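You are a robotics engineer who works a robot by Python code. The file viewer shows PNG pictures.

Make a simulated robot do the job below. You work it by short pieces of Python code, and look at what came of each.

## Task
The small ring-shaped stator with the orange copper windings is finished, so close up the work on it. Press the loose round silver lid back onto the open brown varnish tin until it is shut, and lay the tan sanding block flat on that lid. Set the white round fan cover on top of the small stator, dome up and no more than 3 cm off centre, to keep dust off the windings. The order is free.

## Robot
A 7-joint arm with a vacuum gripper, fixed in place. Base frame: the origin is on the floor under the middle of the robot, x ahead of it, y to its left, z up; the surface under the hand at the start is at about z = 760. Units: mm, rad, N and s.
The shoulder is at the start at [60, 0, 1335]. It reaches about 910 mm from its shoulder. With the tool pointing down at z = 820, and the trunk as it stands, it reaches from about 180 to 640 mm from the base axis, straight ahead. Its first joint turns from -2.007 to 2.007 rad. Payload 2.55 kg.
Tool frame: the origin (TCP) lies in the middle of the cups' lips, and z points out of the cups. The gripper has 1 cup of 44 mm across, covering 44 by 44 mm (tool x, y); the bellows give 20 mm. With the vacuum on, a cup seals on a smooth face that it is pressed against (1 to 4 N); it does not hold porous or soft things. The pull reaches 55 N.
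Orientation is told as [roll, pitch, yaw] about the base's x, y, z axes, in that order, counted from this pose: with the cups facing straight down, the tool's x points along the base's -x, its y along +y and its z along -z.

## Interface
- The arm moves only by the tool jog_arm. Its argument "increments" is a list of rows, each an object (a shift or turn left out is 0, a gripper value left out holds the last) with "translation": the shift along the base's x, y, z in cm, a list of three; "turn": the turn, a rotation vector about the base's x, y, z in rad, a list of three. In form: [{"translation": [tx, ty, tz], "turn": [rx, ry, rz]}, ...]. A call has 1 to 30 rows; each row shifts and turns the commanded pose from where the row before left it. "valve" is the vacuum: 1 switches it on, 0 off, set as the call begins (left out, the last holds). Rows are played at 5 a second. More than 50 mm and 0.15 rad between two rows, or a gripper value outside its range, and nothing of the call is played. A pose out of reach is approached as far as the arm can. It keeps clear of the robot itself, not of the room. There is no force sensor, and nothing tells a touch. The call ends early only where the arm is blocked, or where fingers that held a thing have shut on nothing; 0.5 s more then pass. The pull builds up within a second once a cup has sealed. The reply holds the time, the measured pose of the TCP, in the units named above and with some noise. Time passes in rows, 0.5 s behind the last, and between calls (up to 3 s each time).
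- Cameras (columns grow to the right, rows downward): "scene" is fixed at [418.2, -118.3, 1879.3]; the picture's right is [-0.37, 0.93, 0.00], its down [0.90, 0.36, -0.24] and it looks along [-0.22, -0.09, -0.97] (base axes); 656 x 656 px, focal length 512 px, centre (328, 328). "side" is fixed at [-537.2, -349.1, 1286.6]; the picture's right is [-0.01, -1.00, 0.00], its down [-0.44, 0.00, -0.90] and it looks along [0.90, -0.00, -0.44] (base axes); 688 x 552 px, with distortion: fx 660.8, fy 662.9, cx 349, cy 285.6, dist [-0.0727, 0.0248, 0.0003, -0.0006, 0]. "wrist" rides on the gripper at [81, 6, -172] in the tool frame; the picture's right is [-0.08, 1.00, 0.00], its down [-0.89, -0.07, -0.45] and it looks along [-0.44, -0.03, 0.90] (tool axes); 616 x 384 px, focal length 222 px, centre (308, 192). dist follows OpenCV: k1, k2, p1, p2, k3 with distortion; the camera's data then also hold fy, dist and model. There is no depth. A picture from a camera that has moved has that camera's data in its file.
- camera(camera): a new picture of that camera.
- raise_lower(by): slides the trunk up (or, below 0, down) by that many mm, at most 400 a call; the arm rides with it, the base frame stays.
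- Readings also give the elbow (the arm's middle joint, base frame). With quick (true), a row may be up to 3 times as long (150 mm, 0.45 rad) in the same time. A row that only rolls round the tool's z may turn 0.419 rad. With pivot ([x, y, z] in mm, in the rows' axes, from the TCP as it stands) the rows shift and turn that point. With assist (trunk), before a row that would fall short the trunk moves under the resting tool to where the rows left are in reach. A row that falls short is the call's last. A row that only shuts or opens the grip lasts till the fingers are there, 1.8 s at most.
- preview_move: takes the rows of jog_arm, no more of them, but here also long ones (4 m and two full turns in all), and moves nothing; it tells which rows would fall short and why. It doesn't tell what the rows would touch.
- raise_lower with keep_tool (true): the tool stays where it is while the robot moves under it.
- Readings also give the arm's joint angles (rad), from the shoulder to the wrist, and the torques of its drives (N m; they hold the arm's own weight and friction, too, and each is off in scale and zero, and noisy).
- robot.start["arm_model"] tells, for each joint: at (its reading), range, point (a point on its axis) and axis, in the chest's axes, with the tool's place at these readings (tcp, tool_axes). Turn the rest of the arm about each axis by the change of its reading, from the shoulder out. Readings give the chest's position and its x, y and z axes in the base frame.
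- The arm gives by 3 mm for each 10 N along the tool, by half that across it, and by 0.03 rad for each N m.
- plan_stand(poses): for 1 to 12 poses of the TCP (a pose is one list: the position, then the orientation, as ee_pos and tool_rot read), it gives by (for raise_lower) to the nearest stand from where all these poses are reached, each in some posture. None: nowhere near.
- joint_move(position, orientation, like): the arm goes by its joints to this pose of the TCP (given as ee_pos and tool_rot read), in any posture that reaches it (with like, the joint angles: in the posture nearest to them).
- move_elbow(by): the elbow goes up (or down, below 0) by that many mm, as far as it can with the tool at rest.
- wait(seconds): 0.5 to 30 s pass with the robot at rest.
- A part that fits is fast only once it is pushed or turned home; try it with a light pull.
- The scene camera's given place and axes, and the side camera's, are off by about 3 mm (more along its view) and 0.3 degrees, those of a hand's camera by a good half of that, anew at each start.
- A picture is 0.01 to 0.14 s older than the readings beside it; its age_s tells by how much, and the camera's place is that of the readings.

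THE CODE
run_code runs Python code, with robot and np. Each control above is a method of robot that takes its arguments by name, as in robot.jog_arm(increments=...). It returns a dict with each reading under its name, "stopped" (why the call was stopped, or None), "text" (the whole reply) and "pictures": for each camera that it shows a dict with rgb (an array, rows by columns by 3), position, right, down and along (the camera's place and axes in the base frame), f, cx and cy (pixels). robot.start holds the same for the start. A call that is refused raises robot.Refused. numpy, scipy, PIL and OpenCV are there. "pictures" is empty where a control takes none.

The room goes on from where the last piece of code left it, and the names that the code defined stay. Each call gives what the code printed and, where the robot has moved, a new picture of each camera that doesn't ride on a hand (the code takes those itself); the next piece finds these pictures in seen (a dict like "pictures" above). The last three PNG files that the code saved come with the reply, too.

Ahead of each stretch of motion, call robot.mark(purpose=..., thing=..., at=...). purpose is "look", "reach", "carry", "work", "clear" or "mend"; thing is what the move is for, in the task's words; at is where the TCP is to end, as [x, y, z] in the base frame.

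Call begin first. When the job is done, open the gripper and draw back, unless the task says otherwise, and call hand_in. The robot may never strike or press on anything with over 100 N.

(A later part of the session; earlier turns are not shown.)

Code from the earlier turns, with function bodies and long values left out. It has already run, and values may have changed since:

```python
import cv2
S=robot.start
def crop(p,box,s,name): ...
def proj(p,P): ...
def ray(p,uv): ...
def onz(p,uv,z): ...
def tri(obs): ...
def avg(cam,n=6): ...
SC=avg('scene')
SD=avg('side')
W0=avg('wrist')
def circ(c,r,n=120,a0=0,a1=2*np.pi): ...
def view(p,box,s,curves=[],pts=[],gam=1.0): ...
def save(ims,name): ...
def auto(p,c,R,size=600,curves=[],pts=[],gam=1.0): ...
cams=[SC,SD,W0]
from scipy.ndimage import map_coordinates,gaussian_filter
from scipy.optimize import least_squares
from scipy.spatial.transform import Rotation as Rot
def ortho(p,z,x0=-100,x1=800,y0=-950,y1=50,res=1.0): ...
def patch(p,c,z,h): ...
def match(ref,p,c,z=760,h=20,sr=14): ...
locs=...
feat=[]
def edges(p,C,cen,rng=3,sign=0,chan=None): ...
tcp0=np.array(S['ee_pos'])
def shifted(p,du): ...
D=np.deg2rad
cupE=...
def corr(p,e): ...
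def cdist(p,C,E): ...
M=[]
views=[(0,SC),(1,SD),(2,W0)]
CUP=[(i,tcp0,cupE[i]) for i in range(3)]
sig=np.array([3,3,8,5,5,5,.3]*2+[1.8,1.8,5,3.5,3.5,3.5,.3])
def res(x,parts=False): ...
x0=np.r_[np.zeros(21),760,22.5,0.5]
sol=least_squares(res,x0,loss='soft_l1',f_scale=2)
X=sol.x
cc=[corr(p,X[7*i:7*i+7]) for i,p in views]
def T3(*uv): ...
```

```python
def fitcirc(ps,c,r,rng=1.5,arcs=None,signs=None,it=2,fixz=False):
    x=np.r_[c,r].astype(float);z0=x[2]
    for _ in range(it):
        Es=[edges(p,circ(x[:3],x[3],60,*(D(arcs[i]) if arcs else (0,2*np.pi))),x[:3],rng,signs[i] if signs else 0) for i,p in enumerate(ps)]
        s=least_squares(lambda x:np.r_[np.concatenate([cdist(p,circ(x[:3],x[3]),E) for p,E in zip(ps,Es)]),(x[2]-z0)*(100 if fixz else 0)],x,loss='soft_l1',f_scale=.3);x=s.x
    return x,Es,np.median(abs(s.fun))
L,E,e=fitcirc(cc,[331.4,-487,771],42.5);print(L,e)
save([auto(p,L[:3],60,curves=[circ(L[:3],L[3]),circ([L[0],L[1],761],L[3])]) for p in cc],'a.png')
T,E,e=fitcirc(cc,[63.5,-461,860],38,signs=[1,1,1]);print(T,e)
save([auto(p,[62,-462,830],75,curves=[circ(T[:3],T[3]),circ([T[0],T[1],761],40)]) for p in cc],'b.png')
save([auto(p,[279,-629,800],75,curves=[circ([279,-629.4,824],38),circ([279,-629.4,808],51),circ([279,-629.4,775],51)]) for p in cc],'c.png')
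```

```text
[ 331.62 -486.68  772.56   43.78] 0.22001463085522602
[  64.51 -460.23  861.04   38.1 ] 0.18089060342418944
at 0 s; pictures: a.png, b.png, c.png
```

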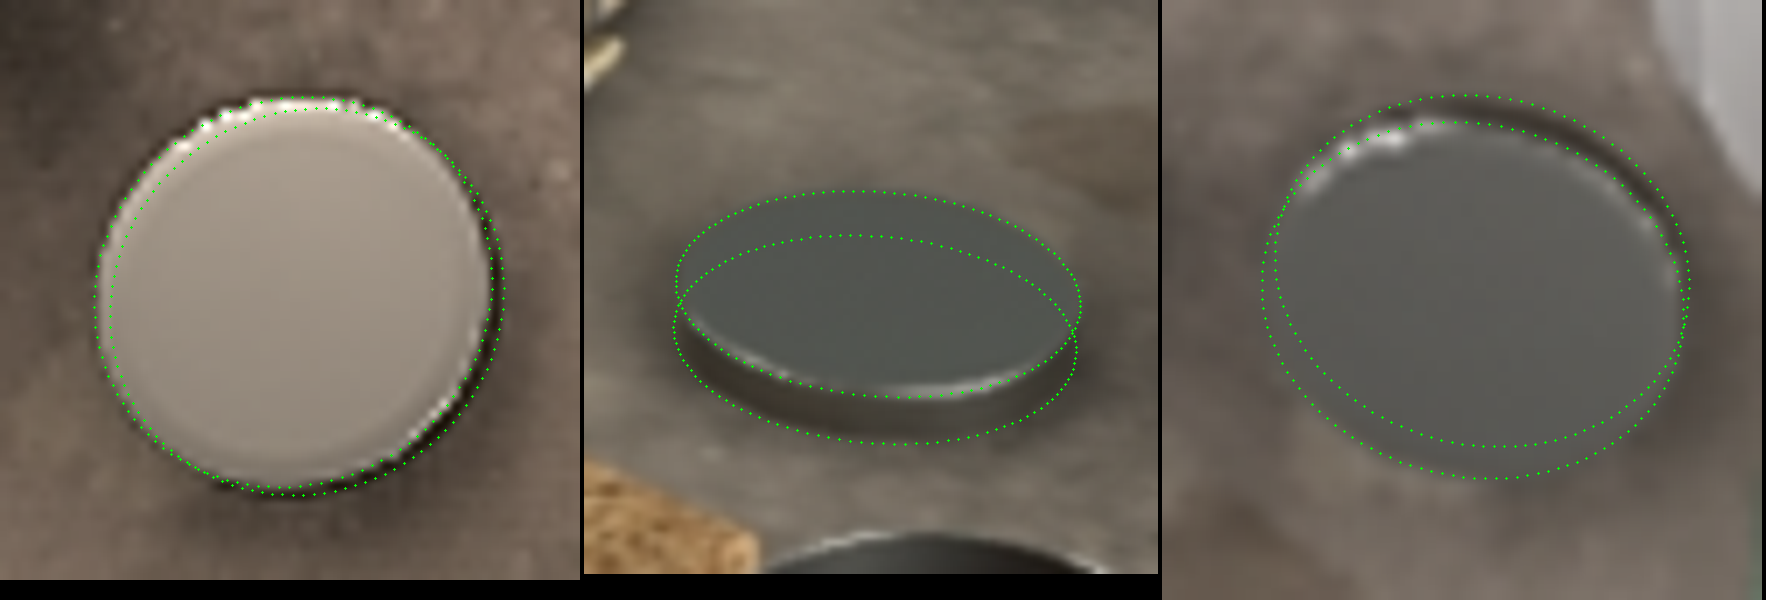

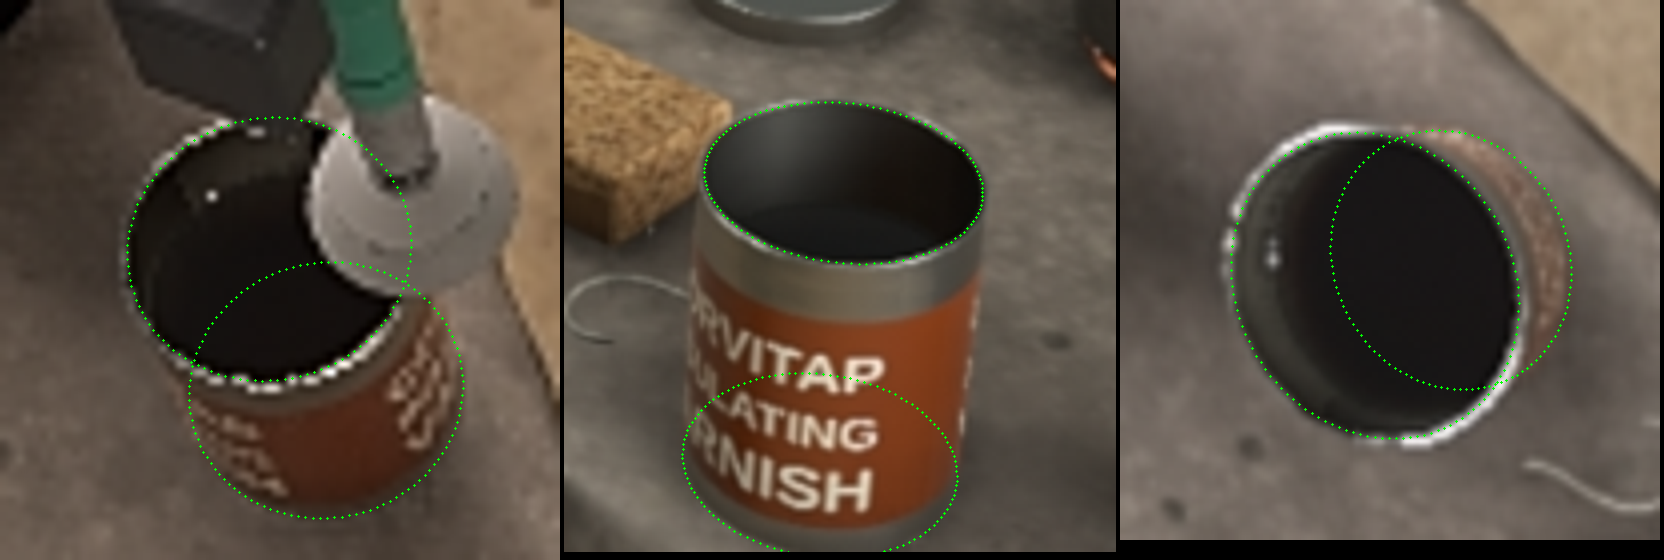

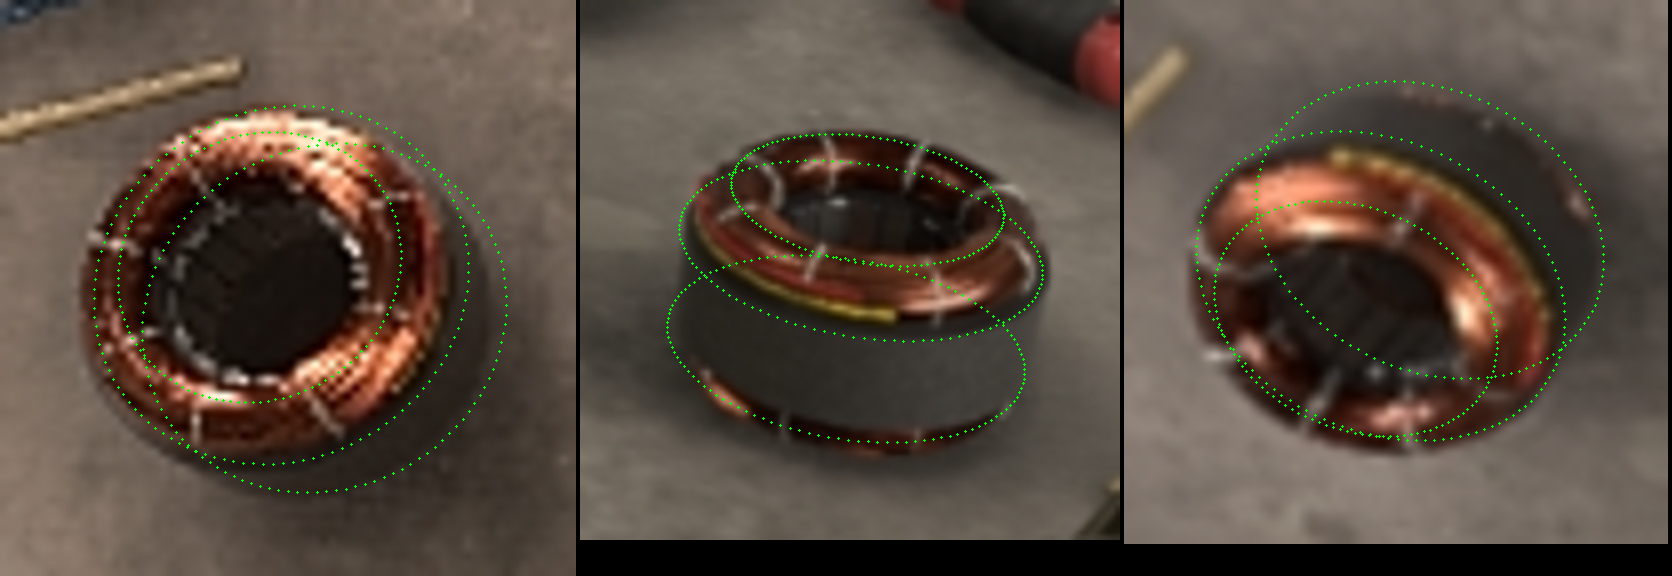

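```python
gS=np.array([(525,266),(400,303),(300,408),(252,540),(283,692),(365,790),(500,840),(600,836),(742,738),(800,550),(765,410),(680,318)])/8+[265,440]
gD=np.array([(245,318),(270,368),(320,398),(880,262),(870,303),(850,207),(650,403)])/8+[120,235]
gW=np.array([(675,345),(750,368),(808,435),(520,715),(380,690),(312,628),(305,600)])/10+[370,215]
s=least_squares(lambda x:np.concatenate([cdist(p,circ(x[:3],x[3]),E) for p,E in zip(cc,(gS,gD,gW))]),[516,-74,800,67]);print(s.x,s.fun.std())
G=s.x
save([auto(p,[516,-74,785],125,size=900,curves=[circ(G[:3],G[3]),circ([G[0],G[1],761.3],106),circ([G[0],G[1],806.5],11.5)]) for p in cc[:2]],'a.png')
B=np.array([221,-387.3,791]);ang=np.arctan2(77,75.5)
def rect(c,a,l=110,w=60):
    u=np.array([np.cos(a),np.sin(a),0]);v=np.array([-u[1],u[0],0]);K=[c+u*l/2*i+v*w/2*j for i,j in[(1,1),(1,-1),(-1,-1),(-1,1),(1,1)]]
    return np.vstack([np.linspace(K[i],K[i+1],25) for i in range(4)])
save([auto(p,B,80,curves=[rect(B,ang),rect(B-[0,0,30],ang)]) for p in cc],'b.png')
poses=[[331.6,-486.7,765,0,0,0],[64.5,-460.2,830,0,0,0],[64.5,-460.2,960,0,0,0],[221,-387,780,0,0,0],[478,-68,795,0,0,0],[267,-593,825,0,0,-1.0],[267,-593,930,0,0,-1]]
print(robot.plan_stand(poses=poses))
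print(robot.plan_stand(poses=poses[:5]))
print(robot.preview_move(increments=[{'translation':[21.4,-12.2,-22]},{'translation':[0,0,-9]}]))
```

```text
[516.33 -73.89 800.21  68.57] 0.2960298380196194
{'stopped': None, 'text': 'by: None', 'by': None, 'pictures': {}}
{'stopped': None, 'text': 'by: -200.0', 'by': -200.0, 'pictures': {}}
{'stopped': None, 'text': 'every row is in reach', 'every row is in reach': '', 'pictures': {}}
at 0 s; pictures: scene, side, a.png, b.png
```

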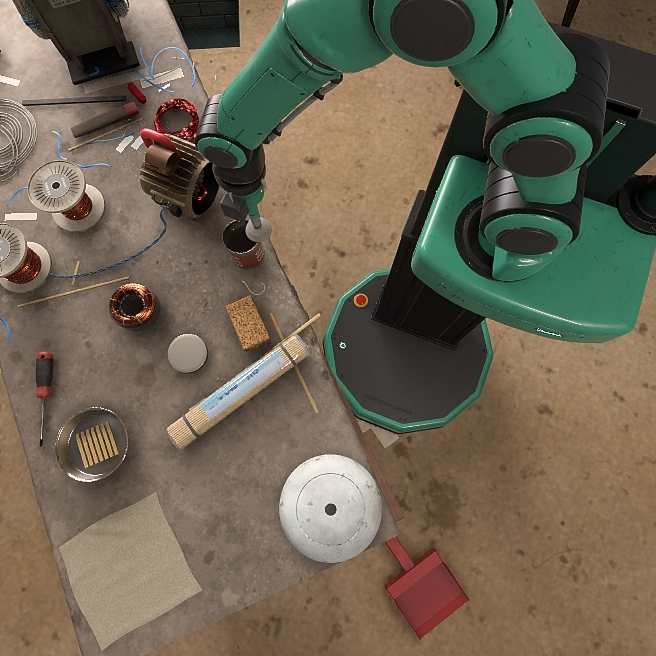

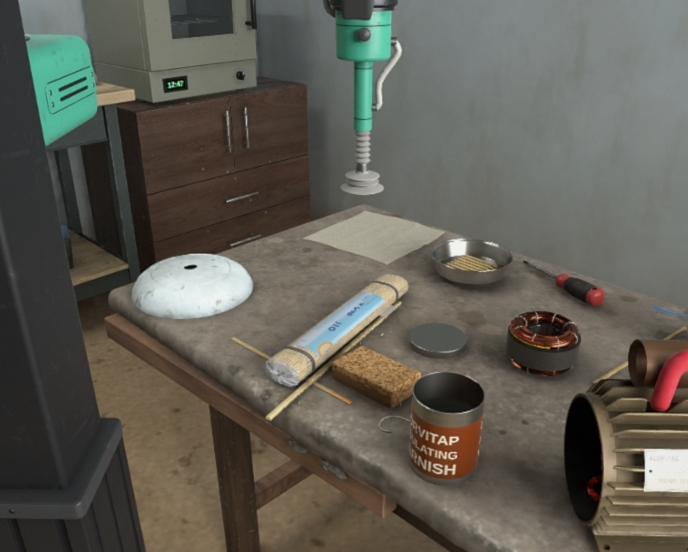

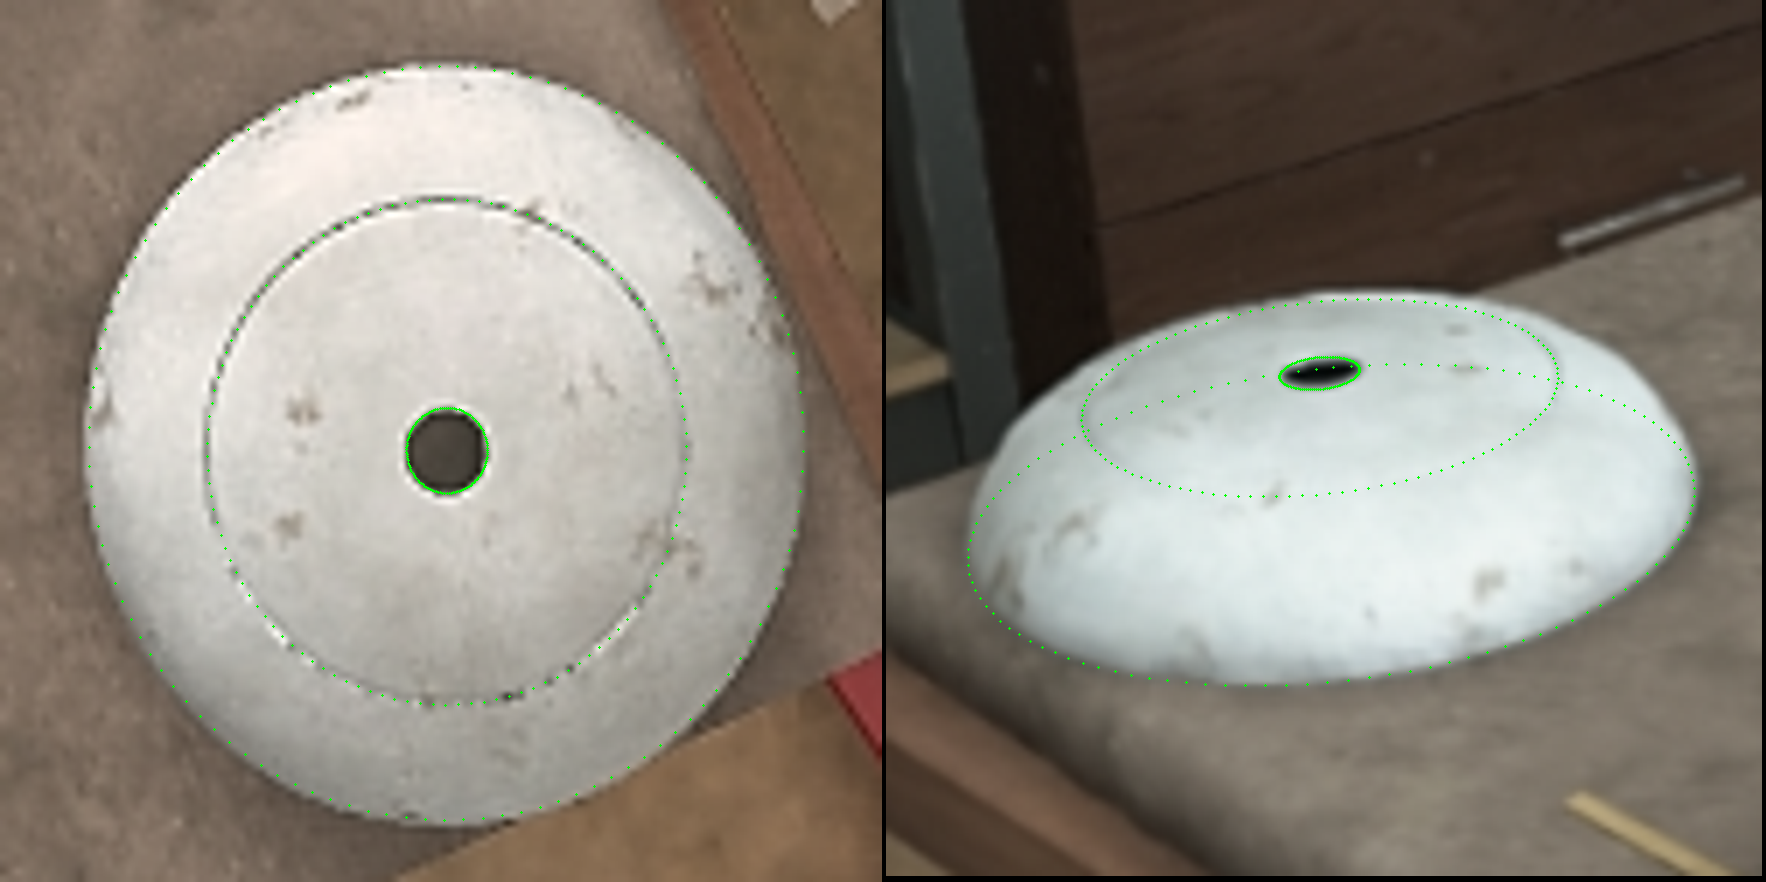

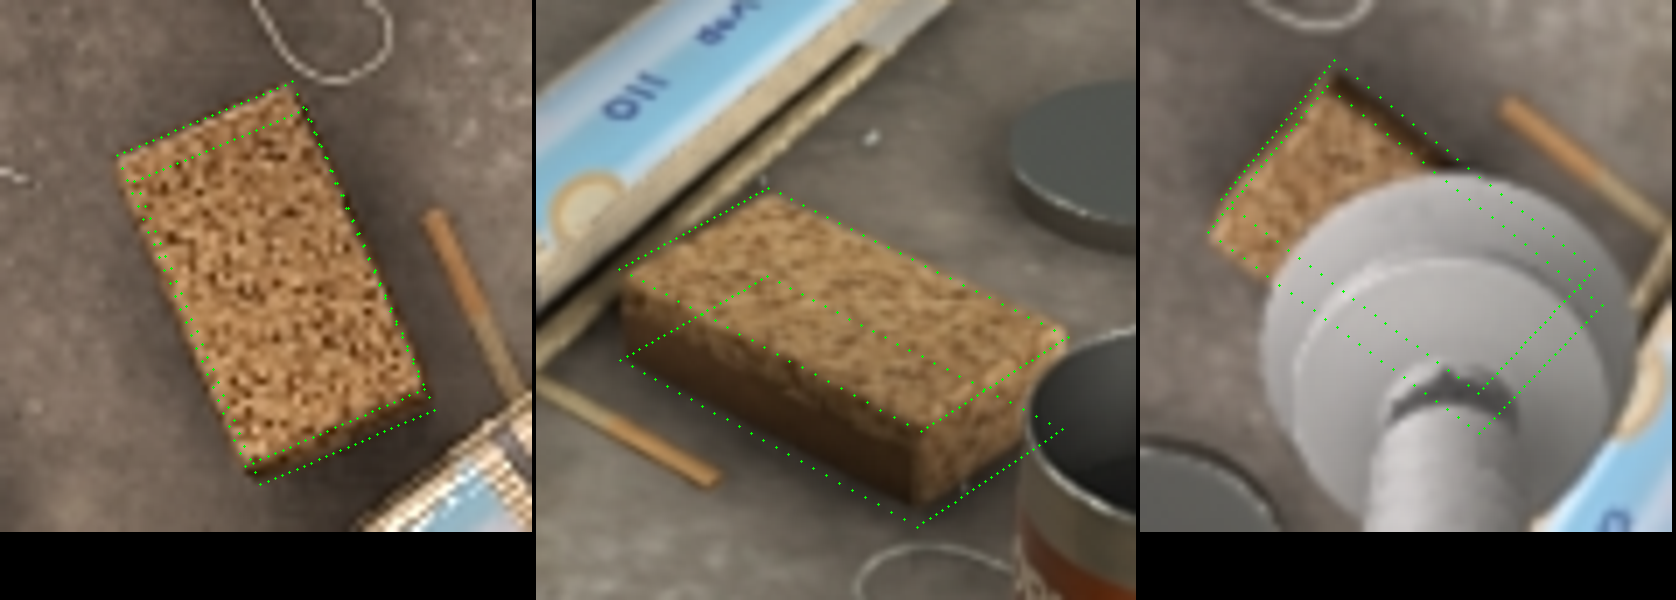

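```python
ST=np.array([279.5,-630,825.]);CV=np.array([516.4,-74,804.5])
def rpy(R):return list(R.as_euler('xyz'))
az=np.arctan2(-630,219.5);u=-np.array([np.cos(az),np.sin(az),0])
Rt=Rot.from_rotvec(np.cross([0,0,1],u)*0.11)
P=[[*(CV+39*u),*rpy(Rt)],[*(ST+39*u),*rpy(Rt)],[*(ST+39*u+[0,0,90]),*rpy(Rt)]]
P=[[float(a) for a in p] for p in P];print(P)
print(robot.plan_stand(poses=poses[:4]+P)['by'])
for p in poses[:4]+P:print(robot.plan_stand(poses=[p])['by'])
AM=S['arm_model']
def fk(q):
    R=np.array(AM['tool_axes']).T;p=np.array(AM['tcp'])
    for i in range(6,-1,-1):
        Q=Rot.from_rotvec(np.array(AM['axis'][i])*(q[i]-AM['at'][i])).as_matrix();a=np.array(AM['point'][i])
        p=a+Q@(p-a);R=Q@R
    return p,R
R0=np.diag([-1.,1,-1])
def ik(pose,ch,q0=None):
    q0=np.array(AM['at'] if q0 is None else q0);Rg=Rot.from_euler('xyz',pose[3:]).as_matrix()@R0
    def f(q):
        p,R=fk(q);return np.r_[p+[0,0,ch]-pose[:3],300*Rot.from_matrix(R@Rg.T).as_rotvec(),.5*(q-q0)]
    s=least_squares(f,q0,bounds=np.array(AM['range']).T);return s.x,np.linalg.norm(s.fun[:6])
for ch in (1185,1135):
    for p in poses[:4]+P: print(ch,np.array(p[:3]),ik(p,ch))
```

```text
[[503.5684249049274, -37.17133344011063, 804.5, -0.10392100533966654, -0.03612653754136241, 0.0018790480660753894], [266.6684249049274, -593.1713334401106, 825.0, -0.10392100533966654, -0.03612653754136241, 0.0018790480660753894], [266.6684249049274, -593.1713334401106, 915.0, -0.10392100533966654, -0.03612653754136241, 0.0018790480660753894]]
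None
-300.0
-100.0
0.0
0.0
0.0
-200.0
-100.0
1185 [ 331.6 -486.7  765. ] (array([ 1.06,  1.25,  0.08,  1.03,  0.  ,  0.78, -1.06]), np.float64(0.003988889857532977))
1185 [  64.5 -460.2  830. ] (array([ 1.56,  0.76,  0.27,  1.55,  0.  ,  0.57, -1.56]), np.float64(0.0010979141405063188))
1185 [  64.5 -460.2  960. ] (array([ 1.56,  0.51,  0.18,  1.63,  0.  ,  0.83, -1.56]), np.float64(0.001080152092486828))
1185 [ 221 -387  780] (array([ 1.18,  0.77,  0.35,  1.63,  0.  ,  0.39, -1.18]), np.float64(0.0010716395335623975))
1185 [503.57 -37.17 804.5 ] (array([ 0.02,  0.7 ,  0.41,  1.55, -0.24,  0.44,  0.2 ]), np.float64(0.005501893822689769))
1185 [ 266.67 -593.17  825.  ] (array([ 1.24,  1.31, -0.02,  0.85,  0.  ,  0.9 , -1.24]), np.float64(0.006332973595260379))
1185 [ 266.67 -593.17  915.  ] (array([ 1.24,  1.2 , -0.22,  1.08,  0.  ,  0.96, -1.24]), np.float64(5.064117367704085))
1135 [ 331.6 -486.7  765. ] (array([ 1.06,  1.12,  0.09,  1.11,  0.  ,  0.83, -1.06]), np.float64(0.0034931186867101435))
1135 [  64.5 -460.2  830. ] (array([ 1.56,  0.65,  0.24,  1.6 ,  0.  ,  0.66, -1.56]), np.float64(0.0010334108119866405))
1135 [  64.5 -460.2  960. ] (array([ 1.56,  0.45,  0.13,  1.62,  0.  ,  0.95, -1.56]), np.float64(0.0012002611779369267))
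1135 [ 221 -387  780] (array([ 1.18,  0.65,  0.33,  1.7 ,  0.  ,  0.47, -1.18]), np.float64(0.0009157010770636419))
1135 [503.57 -37.17 804.5 ] (array([ 0.02,  0.6 ,  0.35,  1.64, -0.21,  0.52,  0.16]), np.float64(0.004799008578404139))
1135 [ 266.67 -593.17  825.  ] (array([ 1.24,  1.2 , -0.02,  0.9 ,  0.  ,  0.95, -1.24]), np.float64(0.005698469848818893))
1135 [ 266.67 -593.17  915.  ] (array([ 1.24,  1.07, -0.22,  1.18,  0.  ,  0.96, -1.24]), np.float64(16.14468641223221))
at 0 s; pictures: scene, side
```

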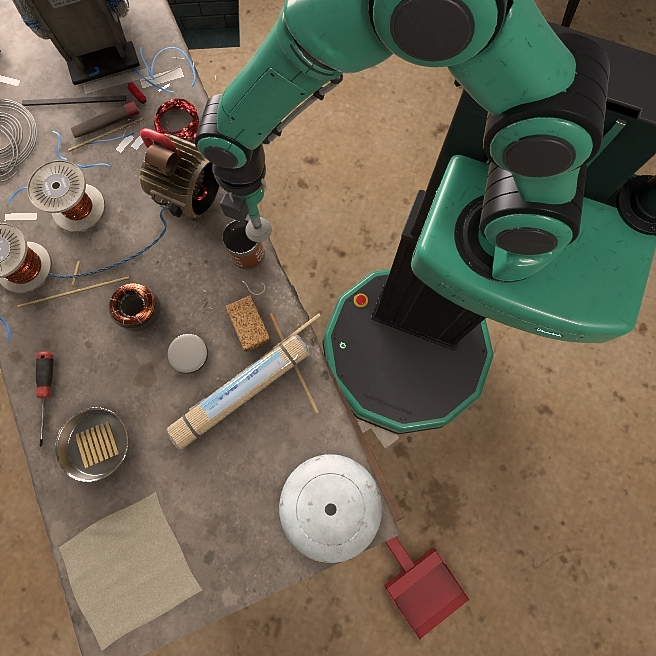

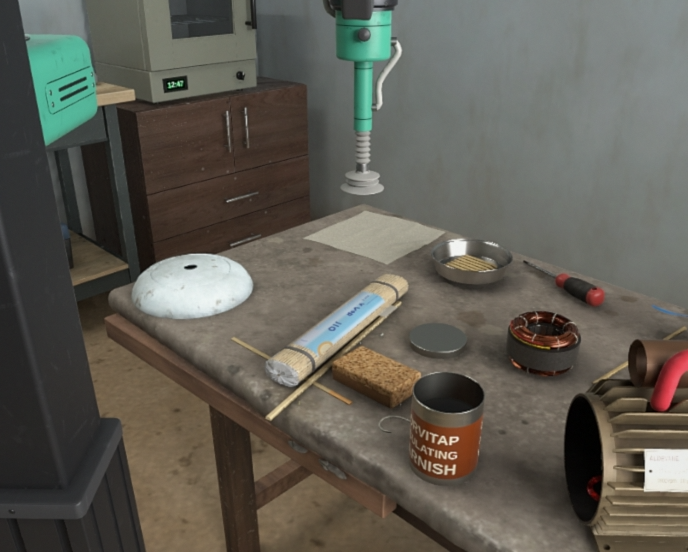

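```python
for ch in (1275,1235,1215):
    for p in poses[:4]+P: print(ch,np.array(p[:3]),ik(p,ch))
```

```text
1275 [ 331.6 -486.7  765. ] (array([ 1.06,  1.55,  0.01,  0.81,  0.  ,  0.76, -1.06]), np.float64(0.0065720008336613974))
1275 [  64.5 -460.2  830. ] (array([ 1.56,  0.99,  0.29,  1.42,  0.  ,  0.45, -1.56]), np.float64(0.0014067452247044207))
1275 [  64.5 -460.2  960. ] (array([ 1.56,  0.67,  0.24,  1.59,  0.  ,  0.64, -1.56]), np.float64(0.0010404714382065612))
1275 [ 221 -387  780] (array([ 1.18,  1.04,  0.36,  1.46,  0.  ,  0.29, -1.18]), np.float64(0.0014746268064087286))
1275 [503.57 -37.17 804.5 ] (array([ 0.02,  0.92,  0.51,  1.35, -0.31,  0.35,  0.27]), np.float64(0.006944603292154177))
1275 [ 266.67 -593.17  825.  ] (array([ 1.24,  1.61, -0.09,  0.64,  0.  ,  0.87, -1.24]), np.float64(0.012015240662550409))
1275 [ 266.67 -593.17  915.  ] (array([ 1.24,  1.31, -0.02,  0.85,  0.  ,  0.9 , -1.24]), np.float64(0.006332973595260379))
1235 [ 331.6 -486.7  765. ] (array([ 1.06,  1.4 ,  0.05,  0.93,  0.  ,  0.76, -1.06]), np.float64(0.004962257406104439))
1235 [  64.5 -460.2  830. ] (array([ 1.56,  0.88,  0.28,  1.48,  0.  ,  0.49, -1.56]), np.float64(0.0012368529199256277))
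1235 [  64.5 -460.2  960. ] (array([ 1.56,  0.59,  0.22,  1.61,  0.  ,  0.72, -1.56]), np.float64(0.0010295946426234013))
1235 [ 221 -387  780] (array([ 1.18,  0.92,  0.36,  1.54,  0.  ,  0.32, -1.18]), np.float64(0.001275749311831631))
1235 [503.57 -37.17 804.5 ] (array([ 0.02,  0.82,  0.47,  1.45, -0.28,  0.38,  0.24]), np.float64(0.006306756460724523))
1235 [ 266.67 -593.17  825.  ] (array([ 1.24,  1.45, -0.04,  0.76,  0.  ,  0.87, -1.24]), np.float64(0.008035980350363823))
1235 [ 266.67 -593.17  915.  ] (array([ 1.24,  1.22, -0.02,  0.89,  0.  ,  0.94, -1.24]), np.float64(0.005774328722635264))
1215 [ 331.6 -486.7  765. ] (array([ 1.06,  1.34,  0.07,  0.97,  0.  ,  0.76, -1.06]), np.float64(0.004489306558420594))
1215 [  64.5 -460.2  830. ] (array([ 1.56,  0.83,  0.28,  1.51,  0.  ,  0.52, -1.56]), np.float64(0.0011720672901977685))
1215 [  64.5 -460.2  960. ] (array([ 1.56,  0.56,  0.2 ,  1.62,  0.  ,  0.76, -1.56]), np.float64(0.001041371176493308))
1215 [ 221 -387  780] (array([ 1.18,  0.86,  0.36,  1.58,  0.  ,  0.35, -1.18]), np.float64(0.001188438466359059))
1215 [503.57 -37.17 804.5 ] (array([ 0.02,  0.77,  0.45,  1.49, -0.26,  0.4 ,  0.22]), np.float64(0.005978585852005156))
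1215 [ 266.67 -593.17  825.  ] (array([ 1.24,  1.39, -0.03,  0.8 ,  0.  ,  0.87, -1.24]), np.float64(0.007149674817054401))
1215 [ 266.67 -593.17  915.  ] (array([ 1.24,  1.23, -0.13,  0.97,  0.  ,  0.96, -1.24]), np.float64(0.02282061835505302))
at 0 s; pictures: none, as the robot has not moved
```

```python
from scipy.special import comb
cur=np.array(S['ee_pos'],float);curR=Rot.identity()
def plan(ctrl,R=None,step=38,n=None,ease=True,start=None,startR=None,rwin=(0,1)):
    s0=cur if start is None else start;R0_=curR if startR is None else startR
    C=np.vstack([s0,np.array(ctrl,float).reshape(-1,3)]);m=len(C)-1;t=np.linspace(0,1,400)
    B_=sum(comb(m,i)*(t**i*(1-t)**(m-i))[:,None]*C[i] for i in range(m+1))
    s=np.r_[0,np.cumsum(np.linalg.norm(np.diff(B_,axis=0),axis=1))]
    if n is None:n=max(2,int(np.ceil(s[-1]/step*1.3)))
    k=np.linspace(0,1,n+1);f=.4*k+.6*(3*k*k-2*k**3) if ease else k
    Pp=np.c_[[np.interp(f*s[-1],s,B_[:,i]) for i in range(3)]].T
    rv=np.zeros(3) if R is None else (R*R0_.inv()).as_rotvec()
    g=np.clip((f-rwin[0])/(rwin[1]-rwin[0]),0,1)
    return [{'translation':[float(a) for a in d/10],'turn':[float(a) for a in rv*df]} for d,df in zip(np.diff(Pp,axis=0),np.diff(g))],Pp
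def go(ctrl,R=None,valve=None,**kw):
    global cur,curR,last
    rows,Pp=plan(ctrl,R,**kw)
    a={} if valve is None else {'valve':valve}
    last=robot.jog_arm(increments=rows,**a)
    cur=Pp[-1].copy()
    if R is not None:curR=R
    print('cmd',cur,'stopped',last['stopped']);print(last['text']);return last
robot.mark(purpose='reach',thing='round silver lid',at=[331.6,-486.7,773])
r=robot.raise_lower(by=-90);print(r['text'])
cur=np.array(r['ee_pos'],float)
go([[320,-480,950],[331.6,-486.7,815]])
W1=avg('wrist');SC1=avg('scene');SD1=avg('side');t1=np.array(last['ee_pos'])
def cal(sc,sd,w):return [corr(p,X[7*i:7*i+7]) for i,p in enumerate((sc,sd,w))]
c1=cal(SC1,SD1,W1)
save([auto(p,L[:3]+[0,0,20],70,curves=[circ(L[:3],L[3]),circ(t1+[0,0,.5],22.5)]) for p in c1],'a.png')
crop(W1,(0,0,616,384),2,'b.png')
```

```text
clock: 1.7
ee_pos: [116.7, -363.4, 986.9]
tool_rot: [-0.002, -0.002, -0.002]
joint angles: [1.415, 0.297, 0.3, 1.958, 0.0, 0.585, -1.415]
joint torques: [0.31, -7.93, -5.06, -3.52, -0.07, -0.18, -0.08]
elbow: [86.9, -162.4, 1502.2]
trunk travel left (down, up): [-797.0, 193.0]
chest position: [-0.8, 0.3, 1245.2]
chest axes: [[1.0, 0.0, 0.0005], [0.0, 1.0, 0.0003], [-0.0005, -0.0003, 1.0]]
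cmd [ 331.6 -486.7  815. ] stopped None
clock: 5.0
ee_pos: [331.7, -490.2, 815.1]
tool_rot: [-0.002, 0.0, -0.002]
joint angles: [1.066, 1.251, 0.14, 0.967, 0.0, 0.782, -1.066]
joint torques: [0.2, -14.24, -6.52, -3.73, -0.06, -0.13, -0.04]
elbow: [211.6, -273.3, 1288.7]
joints allow a turn about the tool's z of: [4.014, -1.92]
trunk travel left (down, up): [-797.0, 193.0]
chest position: [0.3, -1.7, 1245.3]
chest axes: [[1.0, 0.0, -0.0005], [0.0, 1.0, 0.0011], [0.0005, -0.0011, 1.0]]
[0. 0. 0.] [0. 0. 0.]
at 5 s; pictures: scene, side, a.png, b.png
```

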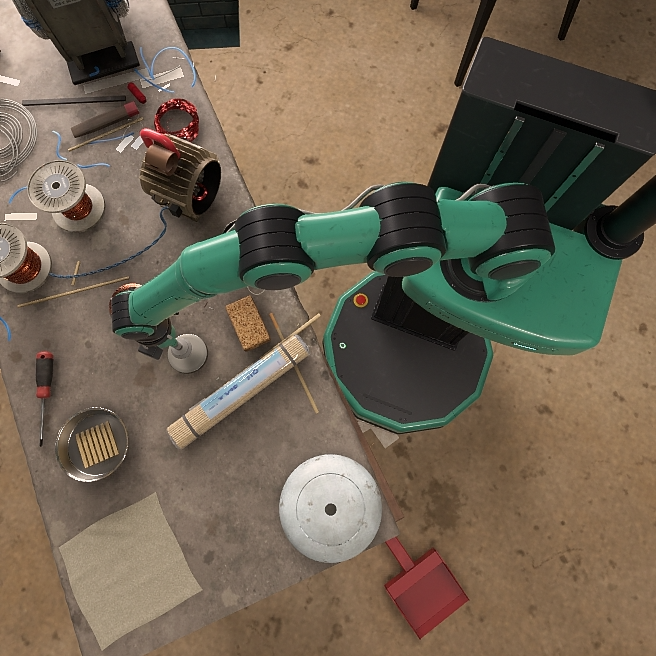

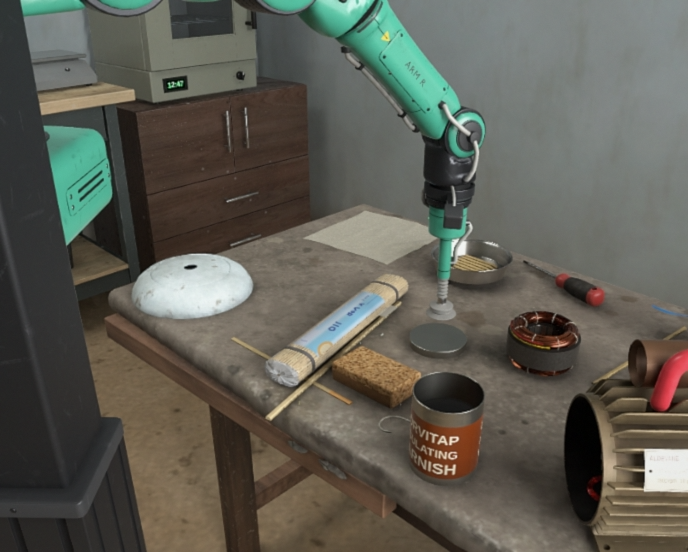

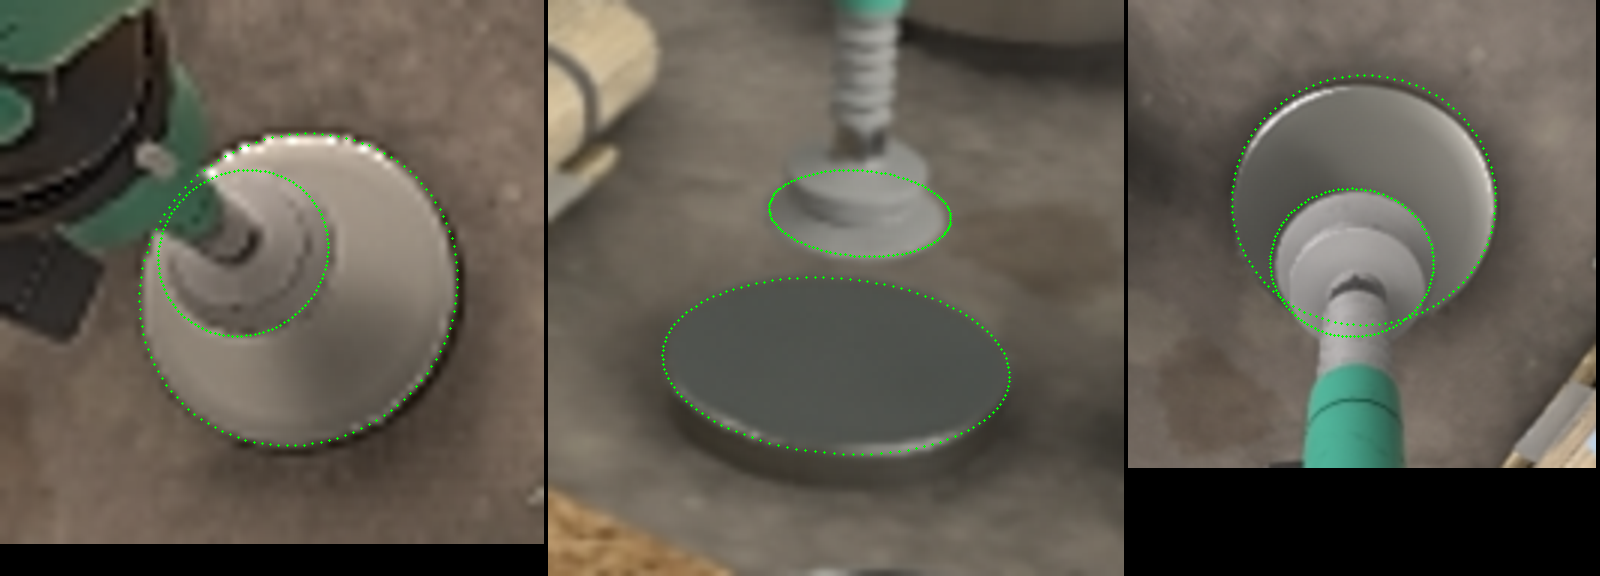

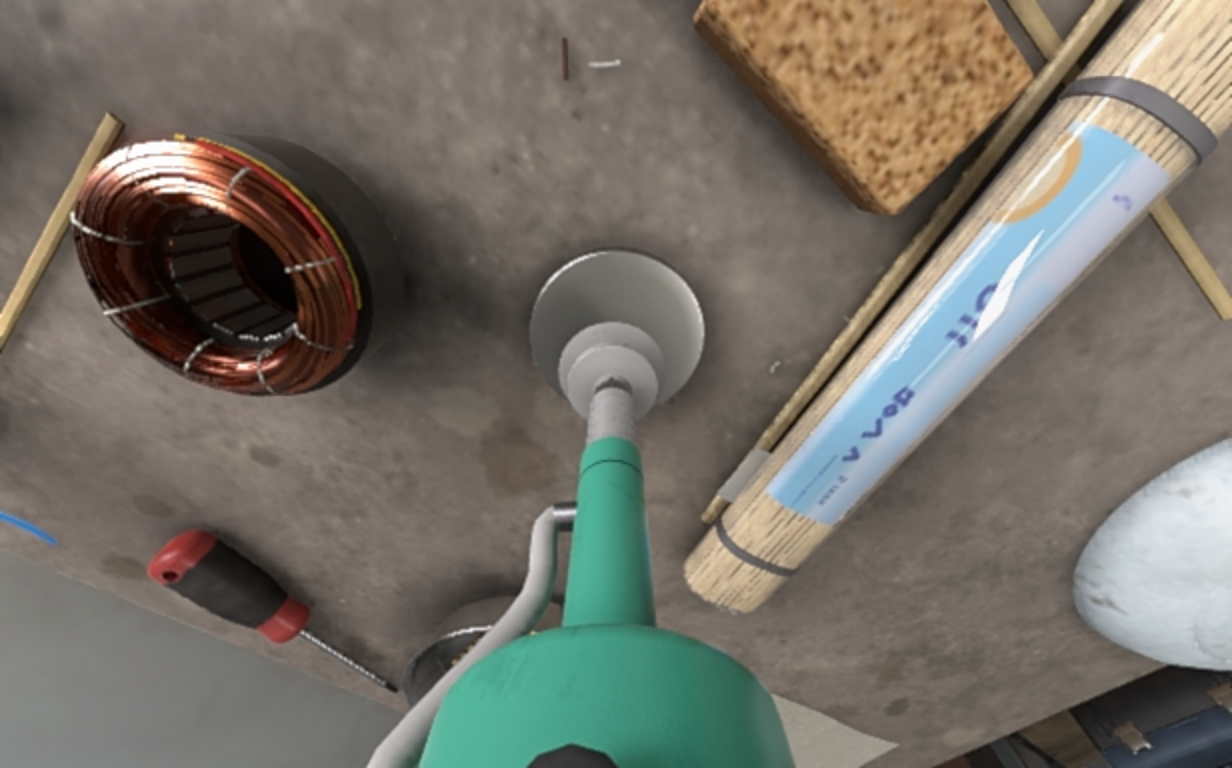

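```python
WV=[(W0,tcp0),(W1,t1)]
def wmatch(Wc,locs,thr=.88):
    out=[]
    for c in locs:
        c=np.array(c,float);uv=proj(Wc,[*c,761])[0]
        if not(25<uv[0]<591 and 25<uv[1]<359):continue
        d,sc=match(cc[0],Wc,c,761,20,7)
        if sc>thr:out.append((proj(cc[0],[*c,761])[0],proj(Wc,[*(c+d),761])[0]));print(c,d,sc)
    return out
loc3=[(v-100,u-950) for k,(u,v) in enumerate(locs) if k not in(22,23)]+[(250,-480),(260,-440),(300,-560),(350,-420),(380,-640),(400,-470),(230,-520),(190,-620)]
M+=[(3,a,b) for a,b in wmatch(c1[2],loc3)]
e_sd=edges(c1[1],circ(t1,22.5,30,D(80),D(280)),t1,1.5,-1)
e_w=edges(c1[2],circ(t1,22.5,40,D(60),D(300)),t1,2)
CUP=[(0,0,cupE[0]),(1,0,cupE[1]),(2,0,cupE[2]),(1,1,e_sd),(3,1,cupE[2])]
def allcams(x):
    cs=[corr(SC,x[:7]),corr(SD,x[7:14])];ts=[]
    for k,(w,t) in enumerate(WV):
        n=x[24+6*k:30+6*k];q=corr(w,x[14:21]);Q=Rot.from_rotvec(n[3:]/1000).as_matrix()
        q['position']=t+n[:3]+Q@(q['position']-t)
        for a in('right','down','along'):q[a]=Q@q[a]
        cs.append(q);ts.append(t+n[:3])
    return cs,ts
def res(x,parts=False):
    cs,ts=allcams(x)
    r1=np.concatenate([proj(cs[j],onz(cs[0],a,x[21]))[0]-b for j,a,b in M])
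    r2=np.concatenate([cdist(cs[j],circ(ts[k]+[0,0,x[23]],x[22]),E) for j,k,E in CUP])
    if parts:return r1,r2
    return np.r_[r1/.15,r2/.7,x[:21]/sig,(x[23]-.5)/1,(x[22]-22.3)/.6,x[24:]/np.tile([.4,.4,.4,1.7,1.7,1.7],len(WV))]
def solve():
    global X,cs,ts,cc
    x0=np.r_[X,np.zeros(24+6*len(WV)-len(X))]
    sol=least_squares(res,x0,loss='soft_l1',f_scale=2);X=sol.x
    print(X[:21].reshape(3,7),X[21:24],X[24:].reshape(-1,6),[r.std() for r in res(X,True)],sep='\n')
    cs,ts=allcams(X);cc=cs[:3]
solve()
L,E,e=fitcirc(cs,L[:3],43.5,arcs=[(0,360),(0,360),(0,360),(70,290)]);print(L,e)
T,E,e=fitcirc(cc,T[:3],38,signs=[1,1,1]);print(T,e)
print(ts)
save([auto(cs[3],L[:3],60,900,curves=[circ(L[:3],L[3])]),auto(cs[3],[279,-629,810],100,900,curves=[circ(ST,38)])],'a.png')
```

```text
[ 410. -555.] [ 2.45 -0.46] 0.98054653
[ 370. -550.] [ 1.87 -0.26] 0.9145608
[ 395. -705.] [ 2.81 -1.01] 0.9889946
[ 693. -268.] [3.47 1.37] 0.98626935
[ 540. -310.] [2.84 0.82] 0.98981756
[ 460. -250.] [2.39 0.89] 0.98145056
[ 600. -350.] [3.17 0.75] 0.97896904
[ 470. -630.] [ 2.94 -0.66] 0.9679007
[ 370. -790.] [ 2.68 -1.38] 0.96032673
[ 580. -250.] [3.02 1.17] 0.98385656
[ 390. -230.] [1.91 0.46] 0.93585235
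[ 250. -480.] [ 1.98 -0.34] 0.96910095
[ 230. -520.] [ 2.37 -0.48] 0.9284777
[[ 1.45 -1.58 -5.21 -4.19 -1.17  3.39 -0.03]
 [-0.92  0.18 -0.1  -0.54 -1.12 -0.72  0.1 ]
 [ 0.65  0.28  5.69 -1.82  3.27 -1.21  0.08]]
[760.45  22.52   0.53]
[[ 0.38 -0.13  0.35 -0.03 -1.66  1.11]
 [-0.34  0.1  -0.37  0.4   1.16 -0.56]]
[np.float64(0.09688988619644409), np.float64(0.6090240891606518)]
[ 333.33 -487.71  771.56   43.85] 0.21098424603540541
[  64.96 -461.02  860.68   38.22] 0.18113110591151205
[array([ 117.98, -364.33, 1076.75]), array([ 331.36, -490.1 ,  814.73])]
at 5 s; pictures: a.png
```

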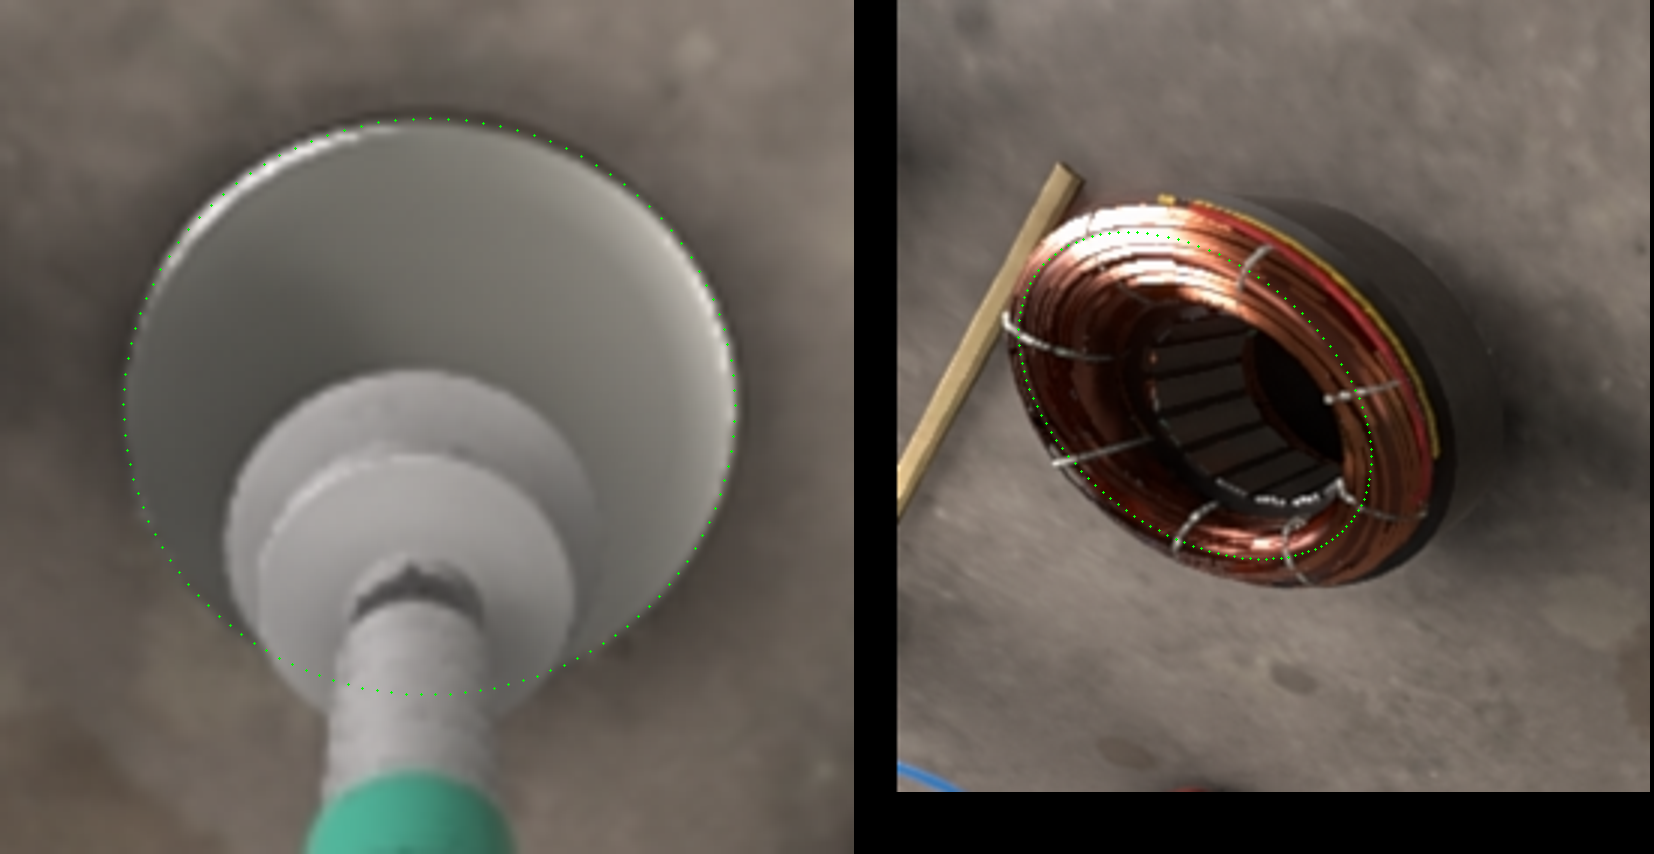

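```python
robot.mark(purpose='reach',thing='round silver lid',at=[333.4,-487.7,768])
go([cur+[2,2.4,-15],cur+[2,2.4,-47]],valve=1,n=5)
print(last.keys())
Wp=avg('wrist',3);SDp=avg('side',3)
save([auto(p,L[:3],70) for p in cal(SC,SDp,Wp)[1:]],'a.png')
```

```text
cmd [ 333.6 -484.3  768. ] stopped None
clock: 6.4
ee_pos: [333.2, -481.7, 773.2]
tool_rot: [-0.004, -0.002, -0.002]
joint angles: [1.054, 1.393, 0.126, 0.855, 0.0, 0.771, -1.056]
joint torques: [0.13, 11.14, 9.43, 6.47, -0.03, -0.42, -0.05]
elbow: [215.5, -273.2, 1246.4]
joints allow a turn about the tool's z of: [4.014, -1.92]
trunk travel left (down, up): [-797.0, 193.0]
chest position: [-2.6, 5.1, 1243.7]
chest axes: [[1.0, 0.0001, 0.0025], [-0.0001, 1.0, -0.0034], [-0.0025, 0.0034, 1.0]]
dict_keys(['stopped', 'text', 'clock', 'ee_pos', 'tool_rot', 'joint angles', 'joint torques', 'elbow', "joints allow a turn about the tool's z of", 'trunk travel left (down, up)', 'chest position', 'chest axes', 'pictures'])
[0. 0. 0.] [0. 0. 0.]
at 6 s; pictures: scene, side, a.png
```

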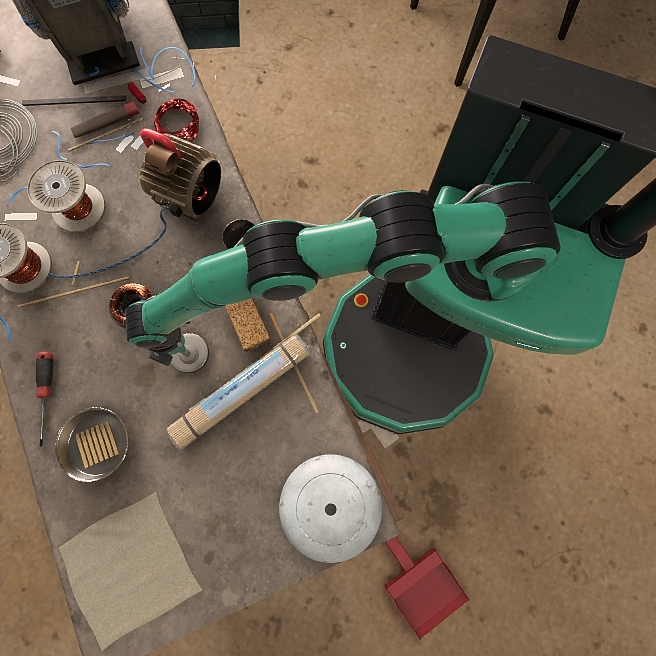

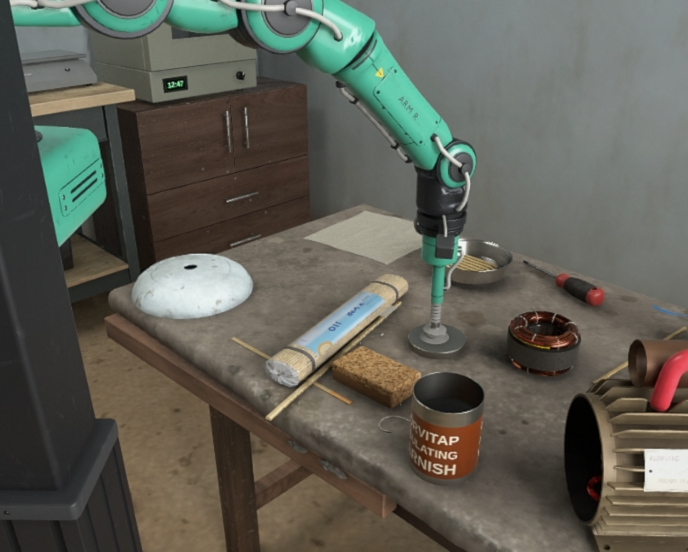

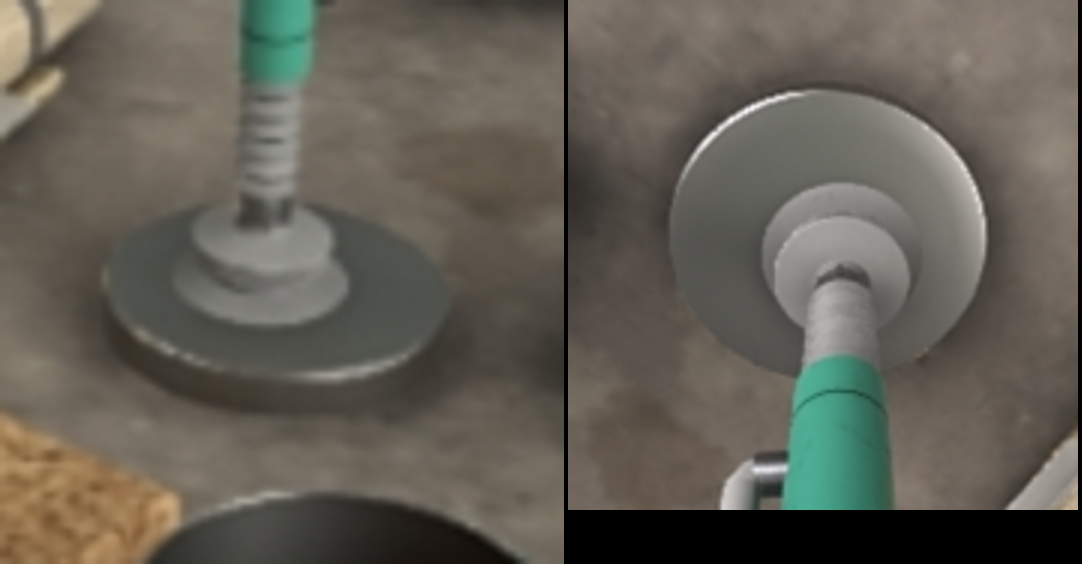

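```python
def lidoff(Wp,r):
    w=corr(Wp,X[14:21]);t=np.array(r['ee_pos'])
    Lh,E,e=fitcirc([w],t+[0,-3,-1],43.5,rng=3,arcs=[(35,325)],it=3,fixz=True)
    return Lh,Lh[:3]-t,e,w
print(lidoff(Wp,last)[:3])
robot.mark(purpose='carry',thing='round silver lid',at=[65,-458,873])
go([[333.6,-484.3,900],[290,-480,950],[110,-461,945],[65,-457,915]],step=42)
W2=avg('wrist');SD2=avg('side');t2=np.array(last['ee_pos']);r2=last
Lh,off,e,w2=lidoff(W2,last);print(Lh,off,e)
sd2=corr(SD2,X[7:14])
save([auto(p,T[:3]+[0,0,30],75,850,curves=[circ(T[:3],T[3]),circ(Lh[:3],Lh[3])]) for p in (sd2,w2)],'a.png')
crop(W2,(0,0,616,384),2,'b.png')
```

```text
(array([ 331.75, -486.84,  772.2 ,   43.77]), array([-1.45, -5.14, -1.  ]), np.float64(0.20960449046549592))
cmd [  65. -457.  915.] stopped None
clock: 9.8
ee_pos: [68.1, -456.6, 916.3]
tool_rot: [-0.002, 0.0, -0.002]
joint angles: [1.552, 0.663, 0.325, 1.536, 0.0, 0.62, -1.552]
joint torques: [0.26, 8.48, 7.82, 5.35, 0.02, -0.23, -0.04]
elbow: [60.8, -246.5, 1424.1]
joints allow a turn about the tool's z of: [4.538, -1.396]
trunk travel left (down, up): [-797.0, 193.0]
chest position: [-0.4, 3.6, 1245.2]
chest axes: [[1.0, 0.0, 0.0011], [0.0, 1.0, -0.0023], [-0.0011, 0.0023, 1.0]]
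[0. 0. 0.] [0. 0. 0.]
[  64.07 -460.58  915.3    43.78] [-4.03 -3.98 -1.  ] 0.2690073487218181
at 10 s; pictures: scene, side, a.png, b.png
```

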